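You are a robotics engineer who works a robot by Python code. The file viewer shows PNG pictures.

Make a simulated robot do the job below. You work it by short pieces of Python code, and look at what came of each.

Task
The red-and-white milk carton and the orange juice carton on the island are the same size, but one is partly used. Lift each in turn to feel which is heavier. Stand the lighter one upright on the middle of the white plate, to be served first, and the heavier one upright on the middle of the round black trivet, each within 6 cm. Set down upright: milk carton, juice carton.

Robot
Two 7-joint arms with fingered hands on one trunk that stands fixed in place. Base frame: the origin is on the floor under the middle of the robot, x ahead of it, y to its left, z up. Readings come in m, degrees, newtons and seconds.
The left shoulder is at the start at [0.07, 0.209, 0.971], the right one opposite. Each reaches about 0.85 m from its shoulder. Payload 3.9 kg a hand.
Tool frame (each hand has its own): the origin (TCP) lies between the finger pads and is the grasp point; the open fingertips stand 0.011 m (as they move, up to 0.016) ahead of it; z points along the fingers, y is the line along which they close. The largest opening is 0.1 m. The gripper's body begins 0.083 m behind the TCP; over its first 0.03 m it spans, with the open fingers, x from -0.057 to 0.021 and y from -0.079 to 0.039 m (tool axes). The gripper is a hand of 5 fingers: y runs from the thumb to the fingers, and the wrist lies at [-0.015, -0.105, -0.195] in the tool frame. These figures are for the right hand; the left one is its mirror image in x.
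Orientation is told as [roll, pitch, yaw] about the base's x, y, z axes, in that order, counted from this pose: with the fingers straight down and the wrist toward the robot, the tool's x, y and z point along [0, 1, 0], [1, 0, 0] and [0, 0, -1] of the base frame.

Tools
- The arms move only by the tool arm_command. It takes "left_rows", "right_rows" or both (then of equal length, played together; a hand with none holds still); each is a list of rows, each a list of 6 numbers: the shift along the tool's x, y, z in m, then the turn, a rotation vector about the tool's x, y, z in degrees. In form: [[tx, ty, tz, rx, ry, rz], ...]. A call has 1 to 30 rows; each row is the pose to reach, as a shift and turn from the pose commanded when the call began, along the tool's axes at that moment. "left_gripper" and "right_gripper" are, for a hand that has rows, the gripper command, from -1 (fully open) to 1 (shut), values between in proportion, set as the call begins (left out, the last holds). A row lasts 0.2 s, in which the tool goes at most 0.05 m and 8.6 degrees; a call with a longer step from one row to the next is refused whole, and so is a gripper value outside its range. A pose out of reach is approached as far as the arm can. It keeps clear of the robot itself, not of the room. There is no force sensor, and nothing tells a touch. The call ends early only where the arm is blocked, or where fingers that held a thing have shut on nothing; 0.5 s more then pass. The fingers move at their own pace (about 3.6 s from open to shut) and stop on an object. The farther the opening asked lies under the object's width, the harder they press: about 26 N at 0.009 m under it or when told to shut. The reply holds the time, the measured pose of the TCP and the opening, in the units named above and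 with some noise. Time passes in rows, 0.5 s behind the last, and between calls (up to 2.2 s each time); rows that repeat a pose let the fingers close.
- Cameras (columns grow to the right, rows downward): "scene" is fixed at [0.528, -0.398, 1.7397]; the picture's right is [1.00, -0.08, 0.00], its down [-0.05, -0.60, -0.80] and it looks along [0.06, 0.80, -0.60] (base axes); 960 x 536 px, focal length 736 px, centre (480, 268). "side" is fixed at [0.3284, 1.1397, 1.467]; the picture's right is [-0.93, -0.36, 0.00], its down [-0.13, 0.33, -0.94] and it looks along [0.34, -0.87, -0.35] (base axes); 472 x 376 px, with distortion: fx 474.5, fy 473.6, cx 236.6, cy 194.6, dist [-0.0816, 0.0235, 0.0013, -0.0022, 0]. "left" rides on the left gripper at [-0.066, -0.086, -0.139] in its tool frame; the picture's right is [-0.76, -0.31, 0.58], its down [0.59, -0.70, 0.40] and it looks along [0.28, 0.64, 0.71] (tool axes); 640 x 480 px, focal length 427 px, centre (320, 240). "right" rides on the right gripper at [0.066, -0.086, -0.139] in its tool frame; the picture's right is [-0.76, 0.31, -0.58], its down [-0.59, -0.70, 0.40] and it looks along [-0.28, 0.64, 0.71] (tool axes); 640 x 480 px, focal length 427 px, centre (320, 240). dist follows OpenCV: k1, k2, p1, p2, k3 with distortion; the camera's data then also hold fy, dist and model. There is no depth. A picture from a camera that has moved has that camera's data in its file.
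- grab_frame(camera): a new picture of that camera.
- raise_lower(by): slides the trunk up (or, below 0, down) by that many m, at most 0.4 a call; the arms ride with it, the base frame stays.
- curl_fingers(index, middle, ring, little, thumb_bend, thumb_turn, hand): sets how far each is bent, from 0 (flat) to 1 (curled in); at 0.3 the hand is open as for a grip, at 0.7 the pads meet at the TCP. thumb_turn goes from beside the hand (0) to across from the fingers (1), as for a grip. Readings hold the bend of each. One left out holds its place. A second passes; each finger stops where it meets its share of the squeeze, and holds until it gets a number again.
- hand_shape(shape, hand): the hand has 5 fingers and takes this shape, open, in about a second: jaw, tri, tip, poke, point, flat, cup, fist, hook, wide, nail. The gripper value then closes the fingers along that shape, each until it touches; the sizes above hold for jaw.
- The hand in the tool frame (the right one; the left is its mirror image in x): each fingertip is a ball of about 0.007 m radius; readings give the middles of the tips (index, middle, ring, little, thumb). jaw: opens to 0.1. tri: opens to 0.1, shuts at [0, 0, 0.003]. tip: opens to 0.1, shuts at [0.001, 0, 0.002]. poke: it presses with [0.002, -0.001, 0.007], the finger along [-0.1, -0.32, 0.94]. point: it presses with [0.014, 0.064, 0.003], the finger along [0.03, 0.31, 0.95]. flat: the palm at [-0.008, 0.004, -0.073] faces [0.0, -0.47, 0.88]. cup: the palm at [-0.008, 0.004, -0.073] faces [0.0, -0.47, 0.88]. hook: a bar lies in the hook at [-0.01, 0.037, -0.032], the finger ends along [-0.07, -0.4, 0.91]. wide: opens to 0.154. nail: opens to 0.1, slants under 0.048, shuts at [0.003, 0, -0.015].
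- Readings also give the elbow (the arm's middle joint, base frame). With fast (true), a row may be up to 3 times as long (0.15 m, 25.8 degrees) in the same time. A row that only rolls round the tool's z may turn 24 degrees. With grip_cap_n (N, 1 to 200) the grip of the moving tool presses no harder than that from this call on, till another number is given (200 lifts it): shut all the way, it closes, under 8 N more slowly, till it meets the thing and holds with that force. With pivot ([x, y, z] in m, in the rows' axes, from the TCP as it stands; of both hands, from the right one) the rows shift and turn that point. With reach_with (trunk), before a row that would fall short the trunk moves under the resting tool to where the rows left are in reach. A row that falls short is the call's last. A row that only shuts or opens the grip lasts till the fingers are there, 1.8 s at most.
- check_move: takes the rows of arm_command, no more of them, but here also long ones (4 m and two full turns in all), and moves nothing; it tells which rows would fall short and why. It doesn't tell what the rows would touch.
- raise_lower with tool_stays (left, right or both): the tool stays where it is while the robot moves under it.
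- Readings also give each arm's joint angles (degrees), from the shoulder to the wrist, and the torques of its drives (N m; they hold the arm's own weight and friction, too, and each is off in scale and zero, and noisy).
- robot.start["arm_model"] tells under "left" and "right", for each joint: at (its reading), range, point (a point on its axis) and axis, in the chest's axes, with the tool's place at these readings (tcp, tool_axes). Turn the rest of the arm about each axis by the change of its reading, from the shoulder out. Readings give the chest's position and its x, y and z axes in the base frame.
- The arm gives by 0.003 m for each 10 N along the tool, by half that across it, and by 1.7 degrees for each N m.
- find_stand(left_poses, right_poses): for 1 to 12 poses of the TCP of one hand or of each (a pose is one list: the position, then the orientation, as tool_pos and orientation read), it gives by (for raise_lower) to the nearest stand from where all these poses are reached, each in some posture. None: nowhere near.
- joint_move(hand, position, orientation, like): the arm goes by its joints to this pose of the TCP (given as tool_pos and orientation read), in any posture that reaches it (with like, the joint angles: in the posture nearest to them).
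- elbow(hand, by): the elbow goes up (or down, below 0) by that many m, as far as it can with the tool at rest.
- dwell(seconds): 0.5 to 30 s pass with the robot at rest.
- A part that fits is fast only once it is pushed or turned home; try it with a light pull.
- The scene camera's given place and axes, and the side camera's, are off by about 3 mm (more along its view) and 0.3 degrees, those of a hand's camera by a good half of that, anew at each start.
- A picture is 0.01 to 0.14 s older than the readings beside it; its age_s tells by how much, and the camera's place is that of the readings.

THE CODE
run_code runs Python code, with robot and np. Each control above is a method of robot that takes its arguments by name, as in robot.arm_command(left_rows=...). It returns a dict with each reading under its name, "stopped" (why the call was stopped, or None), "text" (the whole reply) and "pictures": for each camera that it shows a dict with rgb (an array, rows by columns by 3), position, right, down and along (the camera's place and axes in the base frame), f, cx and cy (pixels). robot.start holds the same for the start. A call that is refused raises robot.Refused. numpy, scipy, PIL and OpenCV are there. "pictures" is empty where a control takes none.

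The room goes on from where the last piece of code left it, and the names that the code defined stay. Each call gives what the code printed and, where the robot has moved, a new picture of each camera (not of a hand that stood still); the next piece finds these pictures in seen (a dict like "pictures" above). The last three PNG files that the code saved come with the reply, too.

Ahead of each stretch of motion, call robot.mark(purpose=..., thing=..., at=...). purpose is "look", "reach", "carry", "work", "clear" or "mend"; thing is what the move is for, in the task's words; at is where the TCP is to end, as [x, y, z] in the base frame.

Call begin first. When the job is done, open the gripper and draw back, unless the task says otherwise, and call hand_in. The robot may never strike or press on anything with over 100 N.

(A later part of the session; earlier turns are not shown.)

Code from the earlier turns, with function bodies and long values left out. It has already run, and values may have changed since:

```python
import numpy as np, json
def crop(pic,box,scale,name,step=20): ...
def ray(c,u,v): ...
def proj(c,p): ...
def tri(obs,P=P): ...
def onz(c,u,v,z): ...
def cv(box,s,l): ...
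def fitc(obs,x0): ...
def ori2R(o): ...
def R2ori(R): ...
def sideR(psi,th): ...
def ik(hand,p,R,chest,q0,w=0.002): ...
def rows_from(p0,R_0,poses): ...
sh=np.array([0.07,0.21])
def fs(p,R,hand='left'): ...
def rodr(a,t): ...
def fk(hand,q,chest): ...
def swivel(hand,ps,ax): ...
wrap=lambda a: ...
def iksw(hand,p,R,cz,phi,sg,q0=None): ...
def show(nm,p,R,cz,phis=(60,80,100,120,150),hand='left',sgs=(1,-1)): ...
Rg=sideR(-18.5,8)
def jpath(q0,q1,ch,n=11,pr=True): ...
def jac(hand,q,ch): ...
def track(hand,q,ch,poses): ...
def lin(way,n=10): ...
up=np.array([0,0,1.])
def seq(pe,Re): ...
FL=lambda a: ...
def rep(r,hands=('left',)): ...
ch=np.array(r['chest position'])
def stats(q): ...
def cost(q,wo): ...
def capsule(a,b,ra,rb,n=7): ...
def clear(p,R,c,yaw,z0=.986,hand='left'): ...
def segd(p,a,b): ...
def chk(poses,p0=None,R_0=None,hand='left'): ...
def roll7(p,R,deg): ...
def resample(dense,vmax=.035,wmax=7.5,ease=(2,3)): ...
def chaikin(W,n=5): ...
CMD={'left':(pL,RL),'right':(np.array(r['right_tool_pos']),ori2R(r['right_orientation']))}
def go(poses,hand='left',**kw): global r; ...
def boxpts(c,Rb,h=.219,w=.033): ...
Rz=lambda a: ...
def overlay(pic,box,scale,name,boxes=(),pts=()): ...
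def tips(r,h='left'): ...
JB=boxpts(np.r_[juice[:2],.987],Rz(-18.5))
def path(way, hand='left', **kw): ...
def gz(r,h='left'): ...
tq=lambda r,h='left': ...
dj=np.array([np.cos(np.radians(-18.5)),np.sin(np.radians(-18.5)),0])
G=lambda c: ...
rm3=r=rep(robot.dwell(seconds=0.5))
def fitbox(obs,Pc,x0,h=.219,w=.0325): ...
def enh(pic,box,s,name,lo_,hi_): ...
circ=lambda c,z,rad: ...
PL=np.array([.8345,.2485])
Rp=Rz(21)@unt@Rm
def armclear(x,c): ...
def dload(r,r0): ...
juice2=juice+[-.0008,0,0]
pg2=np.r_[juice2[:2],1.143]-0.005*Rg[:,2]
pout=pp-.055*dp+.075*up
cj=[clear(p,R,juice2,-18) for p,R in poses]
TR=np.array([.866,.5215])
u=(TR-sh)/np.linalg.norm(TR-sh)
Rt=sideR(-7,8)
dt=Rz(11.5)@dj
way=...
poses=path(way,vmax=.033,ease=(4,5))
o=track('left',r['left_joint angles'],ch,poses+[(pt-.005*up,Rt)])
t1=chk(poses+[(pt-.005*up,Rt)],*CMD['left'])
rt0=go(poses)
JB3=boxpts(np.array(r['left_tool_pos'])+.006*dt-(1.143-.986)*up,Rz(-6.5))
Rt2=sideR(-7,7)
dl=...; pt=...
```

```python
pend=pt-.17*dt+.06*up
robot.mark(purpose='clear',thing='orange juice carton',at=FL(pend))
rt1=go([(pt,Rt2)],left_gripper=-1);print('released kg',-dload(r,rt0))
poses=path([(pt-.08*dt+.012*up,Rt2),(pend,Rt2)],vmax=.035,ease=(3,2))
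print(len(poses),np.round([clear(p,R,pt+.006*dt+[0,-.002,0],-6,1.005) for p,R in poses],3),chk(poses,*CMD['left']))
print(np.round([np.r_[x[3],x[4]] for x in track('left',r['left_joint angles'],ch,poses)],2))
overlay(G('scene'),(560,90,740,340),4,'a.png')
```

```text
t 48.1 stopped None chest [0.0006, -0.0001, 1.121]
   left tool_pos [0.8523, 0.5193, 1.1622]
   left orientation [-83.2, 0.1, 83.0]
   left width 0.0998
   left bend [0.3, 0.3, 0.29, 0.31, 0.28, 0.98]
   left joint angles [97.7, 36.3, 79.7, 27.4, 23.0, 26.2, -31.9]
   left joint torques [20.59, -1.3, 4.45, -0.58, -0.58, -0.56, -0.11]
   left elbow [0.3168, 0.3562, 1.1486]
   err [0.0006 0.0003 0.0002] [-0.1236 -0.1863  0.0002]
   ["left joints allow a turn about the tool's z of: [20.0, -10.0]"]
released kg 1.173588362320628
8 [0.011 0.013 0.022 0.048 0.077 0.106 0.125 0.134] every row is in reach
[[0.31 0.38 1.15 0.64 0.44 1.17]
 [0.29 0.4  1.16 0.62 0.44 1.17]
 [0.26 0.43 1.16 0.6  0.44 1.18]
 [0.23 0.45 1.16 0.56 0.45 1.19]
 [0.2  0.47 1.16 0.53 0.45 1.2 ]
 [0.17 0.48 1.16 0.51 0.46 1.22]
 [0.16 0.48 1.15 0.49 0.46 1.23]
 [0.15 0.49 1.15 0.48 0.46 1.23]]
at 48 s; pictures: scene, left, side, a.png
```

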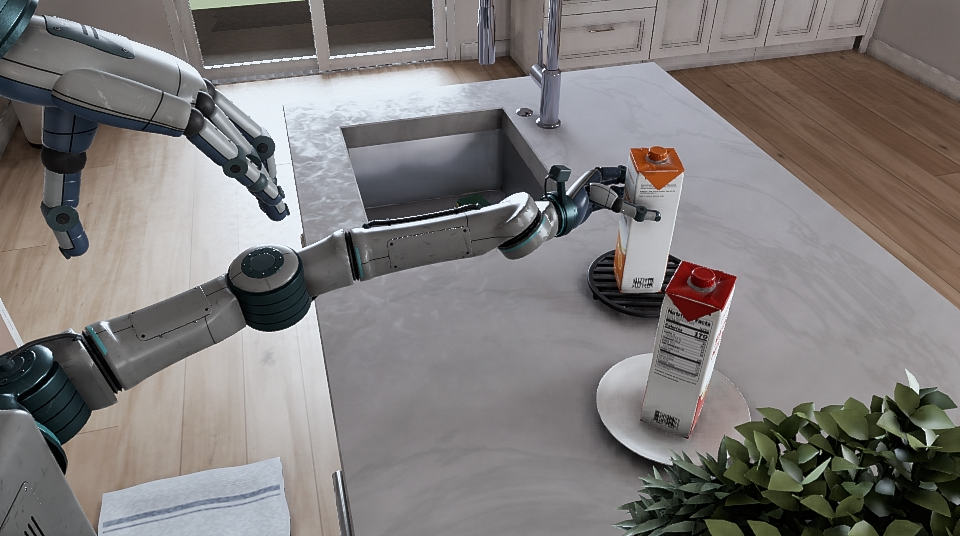

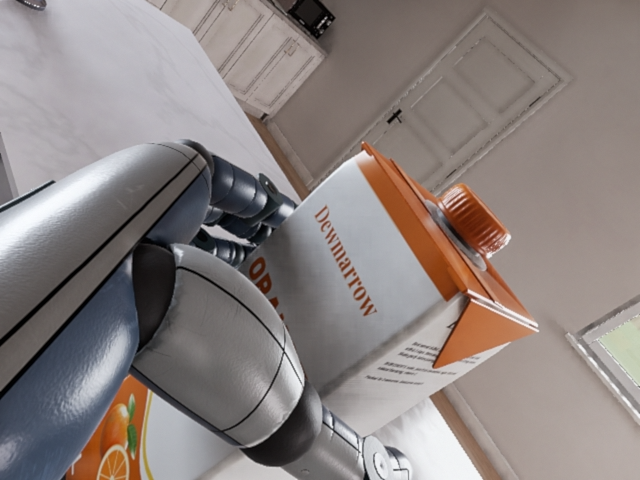

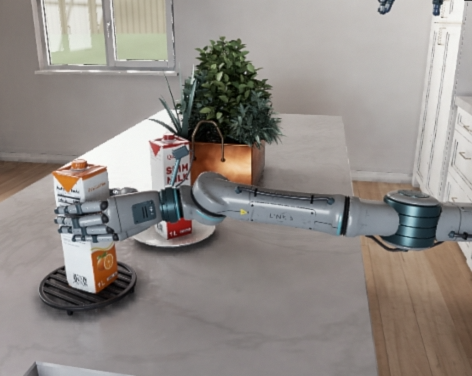

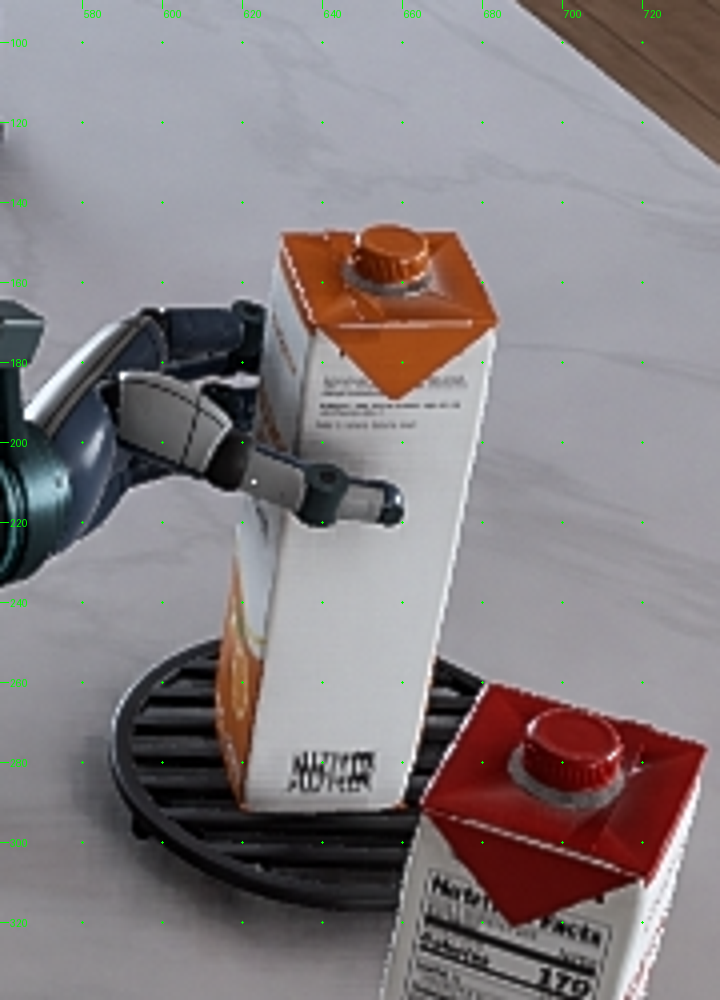

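```python
go(poses)
F={k:G(k) for k in ('scene','side','right')}
sc=cv((560,90),4,[(311,324),(281,234),(458,232),(497,322),(245,808),(402,807)])
xj,e=fitbox(dict(scene=dict(zip((4,5,6,7,0,3),sc)),side={1:(95.5,292),2:(68,285)}),F,[.857,.52,1.005,0,0,-6]);print('juice',xj,e,np.linalg.norm(xj[:2]-TR))
xm,e=fitbox(dict(scene={5:(665.5,291.5),6:(681.5,260.5),7:(736,276.5),4:(721,309),1:(641,419),0:(688,436.5)},side={2:(167.5,238.5),1:(191.5,232),7:(148.5,140)}),F,[.833,.248,.992,0,0,55]);print('milk',xm,e,np.linalg.norm(xm[:2]-PL))
BB=[boxpts(xj[:3],Rz(xj[5])),boxpts(xm[:3],Rz(xm[5]))];CC=np.vstack([circ([.8357,.2495],1.0046,.1003),circ([.8673,.5238],1.0012,.0909)])
overlay(F['scene'],(540,120,800,480),2.8,'a.png',BB,CC)
overlay(F['right'],(110,0,370,220),3.5,'b.png',BB,CC)
```

```text
t 50.2 stopped None chest [-0.0, 0.0003, 1.1221]
   left tool_pos [0.6826, 0.5396, 1.2218]
   left orientation [-83.2, 0.1, 83.1]
   left width 0.0995
   left bend [0.3, 0.3, 0.29, 0.31, 0.28, 0.98]
   left joint angles [113.8, 79.1, 79.9, 88.9, 13.4, 51.3, -43.1]
   left joint torques [12.6, -5.25, 9.95, 0.29, -0.8, -0.75, -0.14]
   left elbow [0.1456, 0.4856, 1.1513]
   err [-0.0003 -0.0001 -0.0002] [-0.1235 -0.1864  0.1002]
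   ["left joints allow a turn about the tool's z of: [140.0, -120.0]"]
juice [ 0.8561  0.5226  1.0063  0.1113 -0.0309 -3.9178] 0.4614849372006266 0.009953473836925577
milk [ 0.8366  0.2512  0.993   0.6554 -0.2737 56.9678] 0.544757616983429 0.003450366828512398
at 50 s; pictures: scene, left, side, a.png, b.png
```

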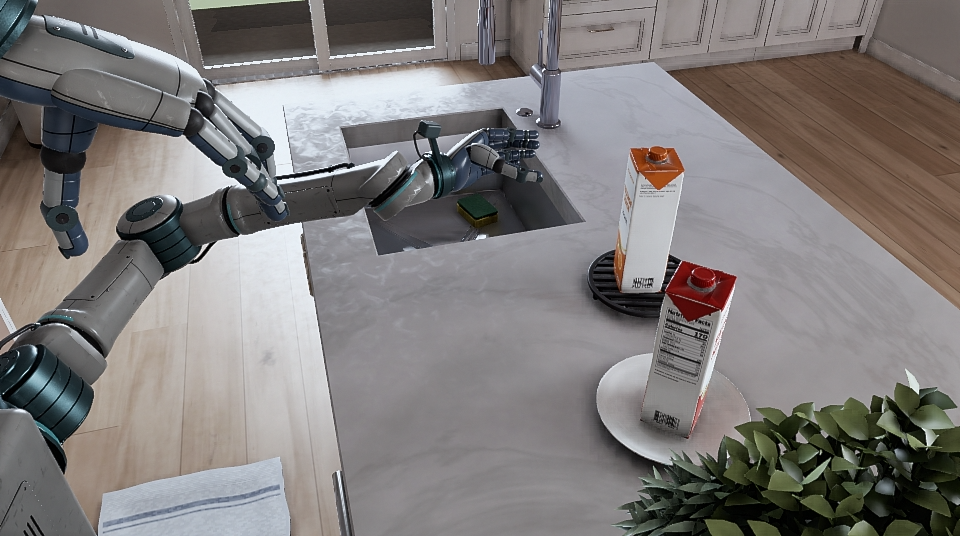

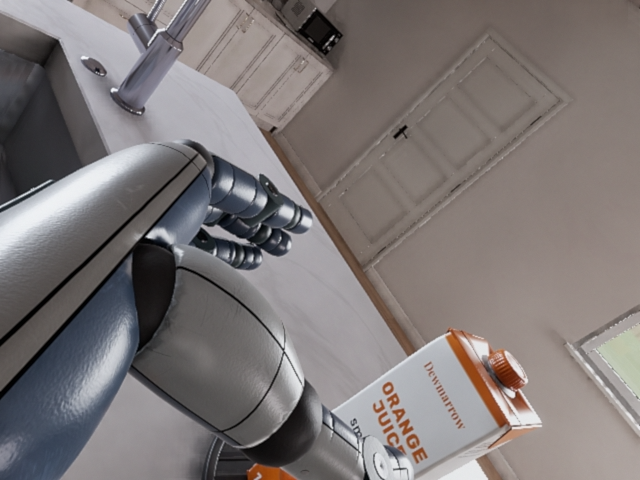

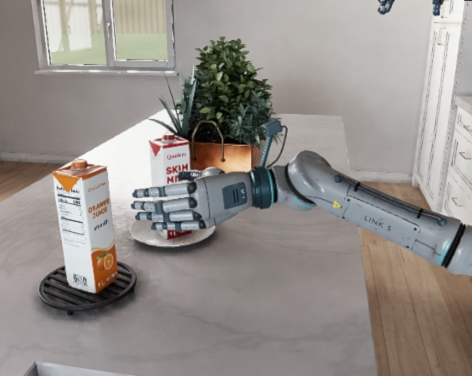

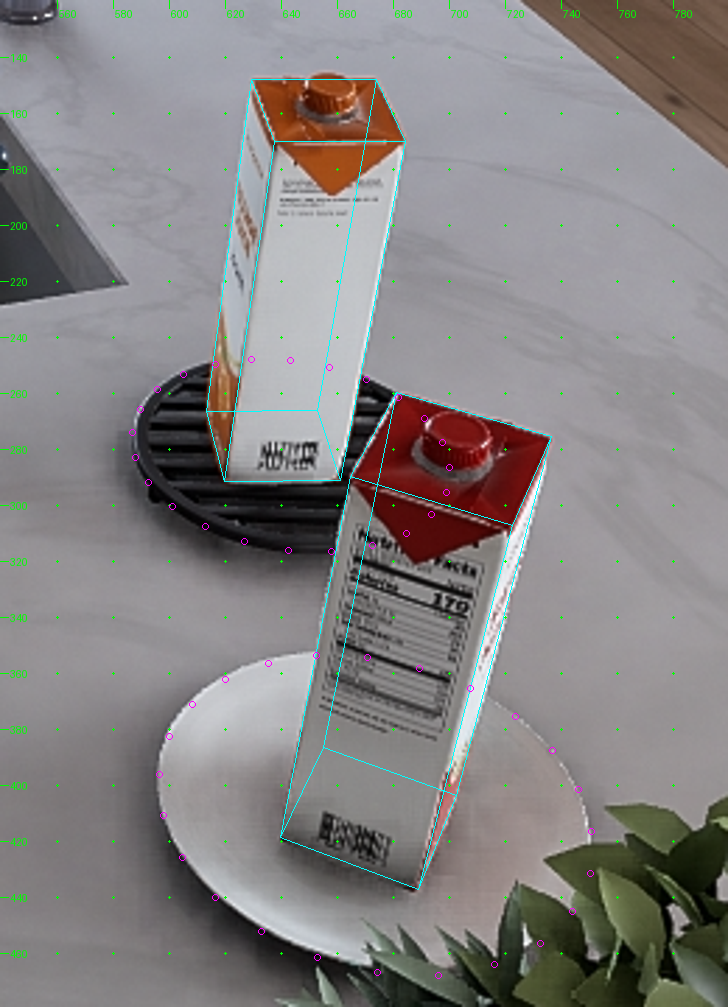

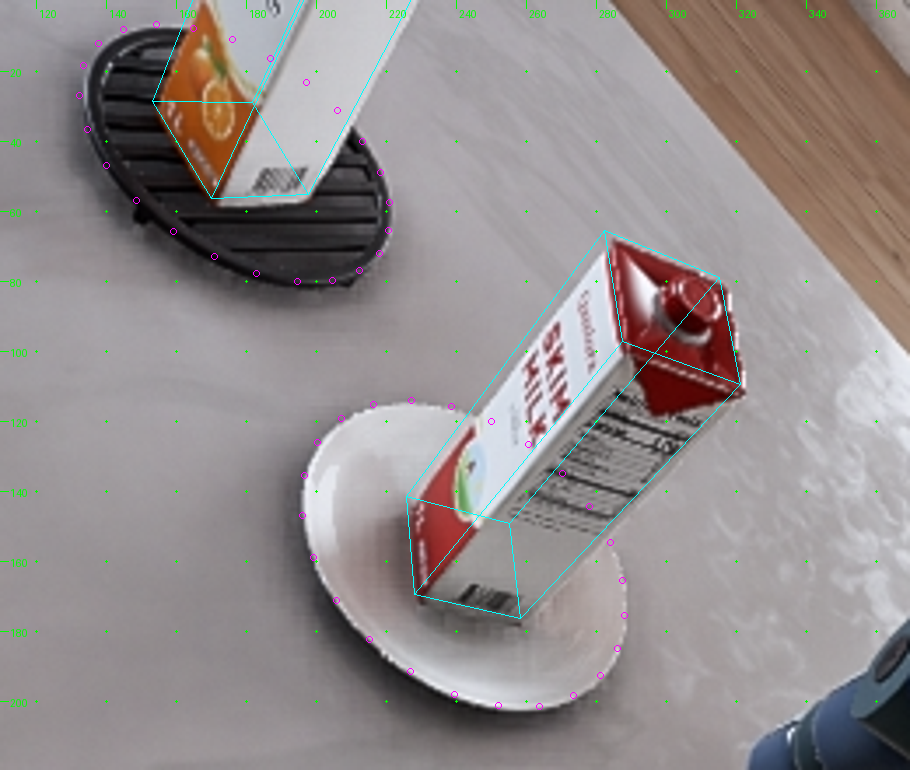

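Request:
hand_in()

```text
Handed in.
```

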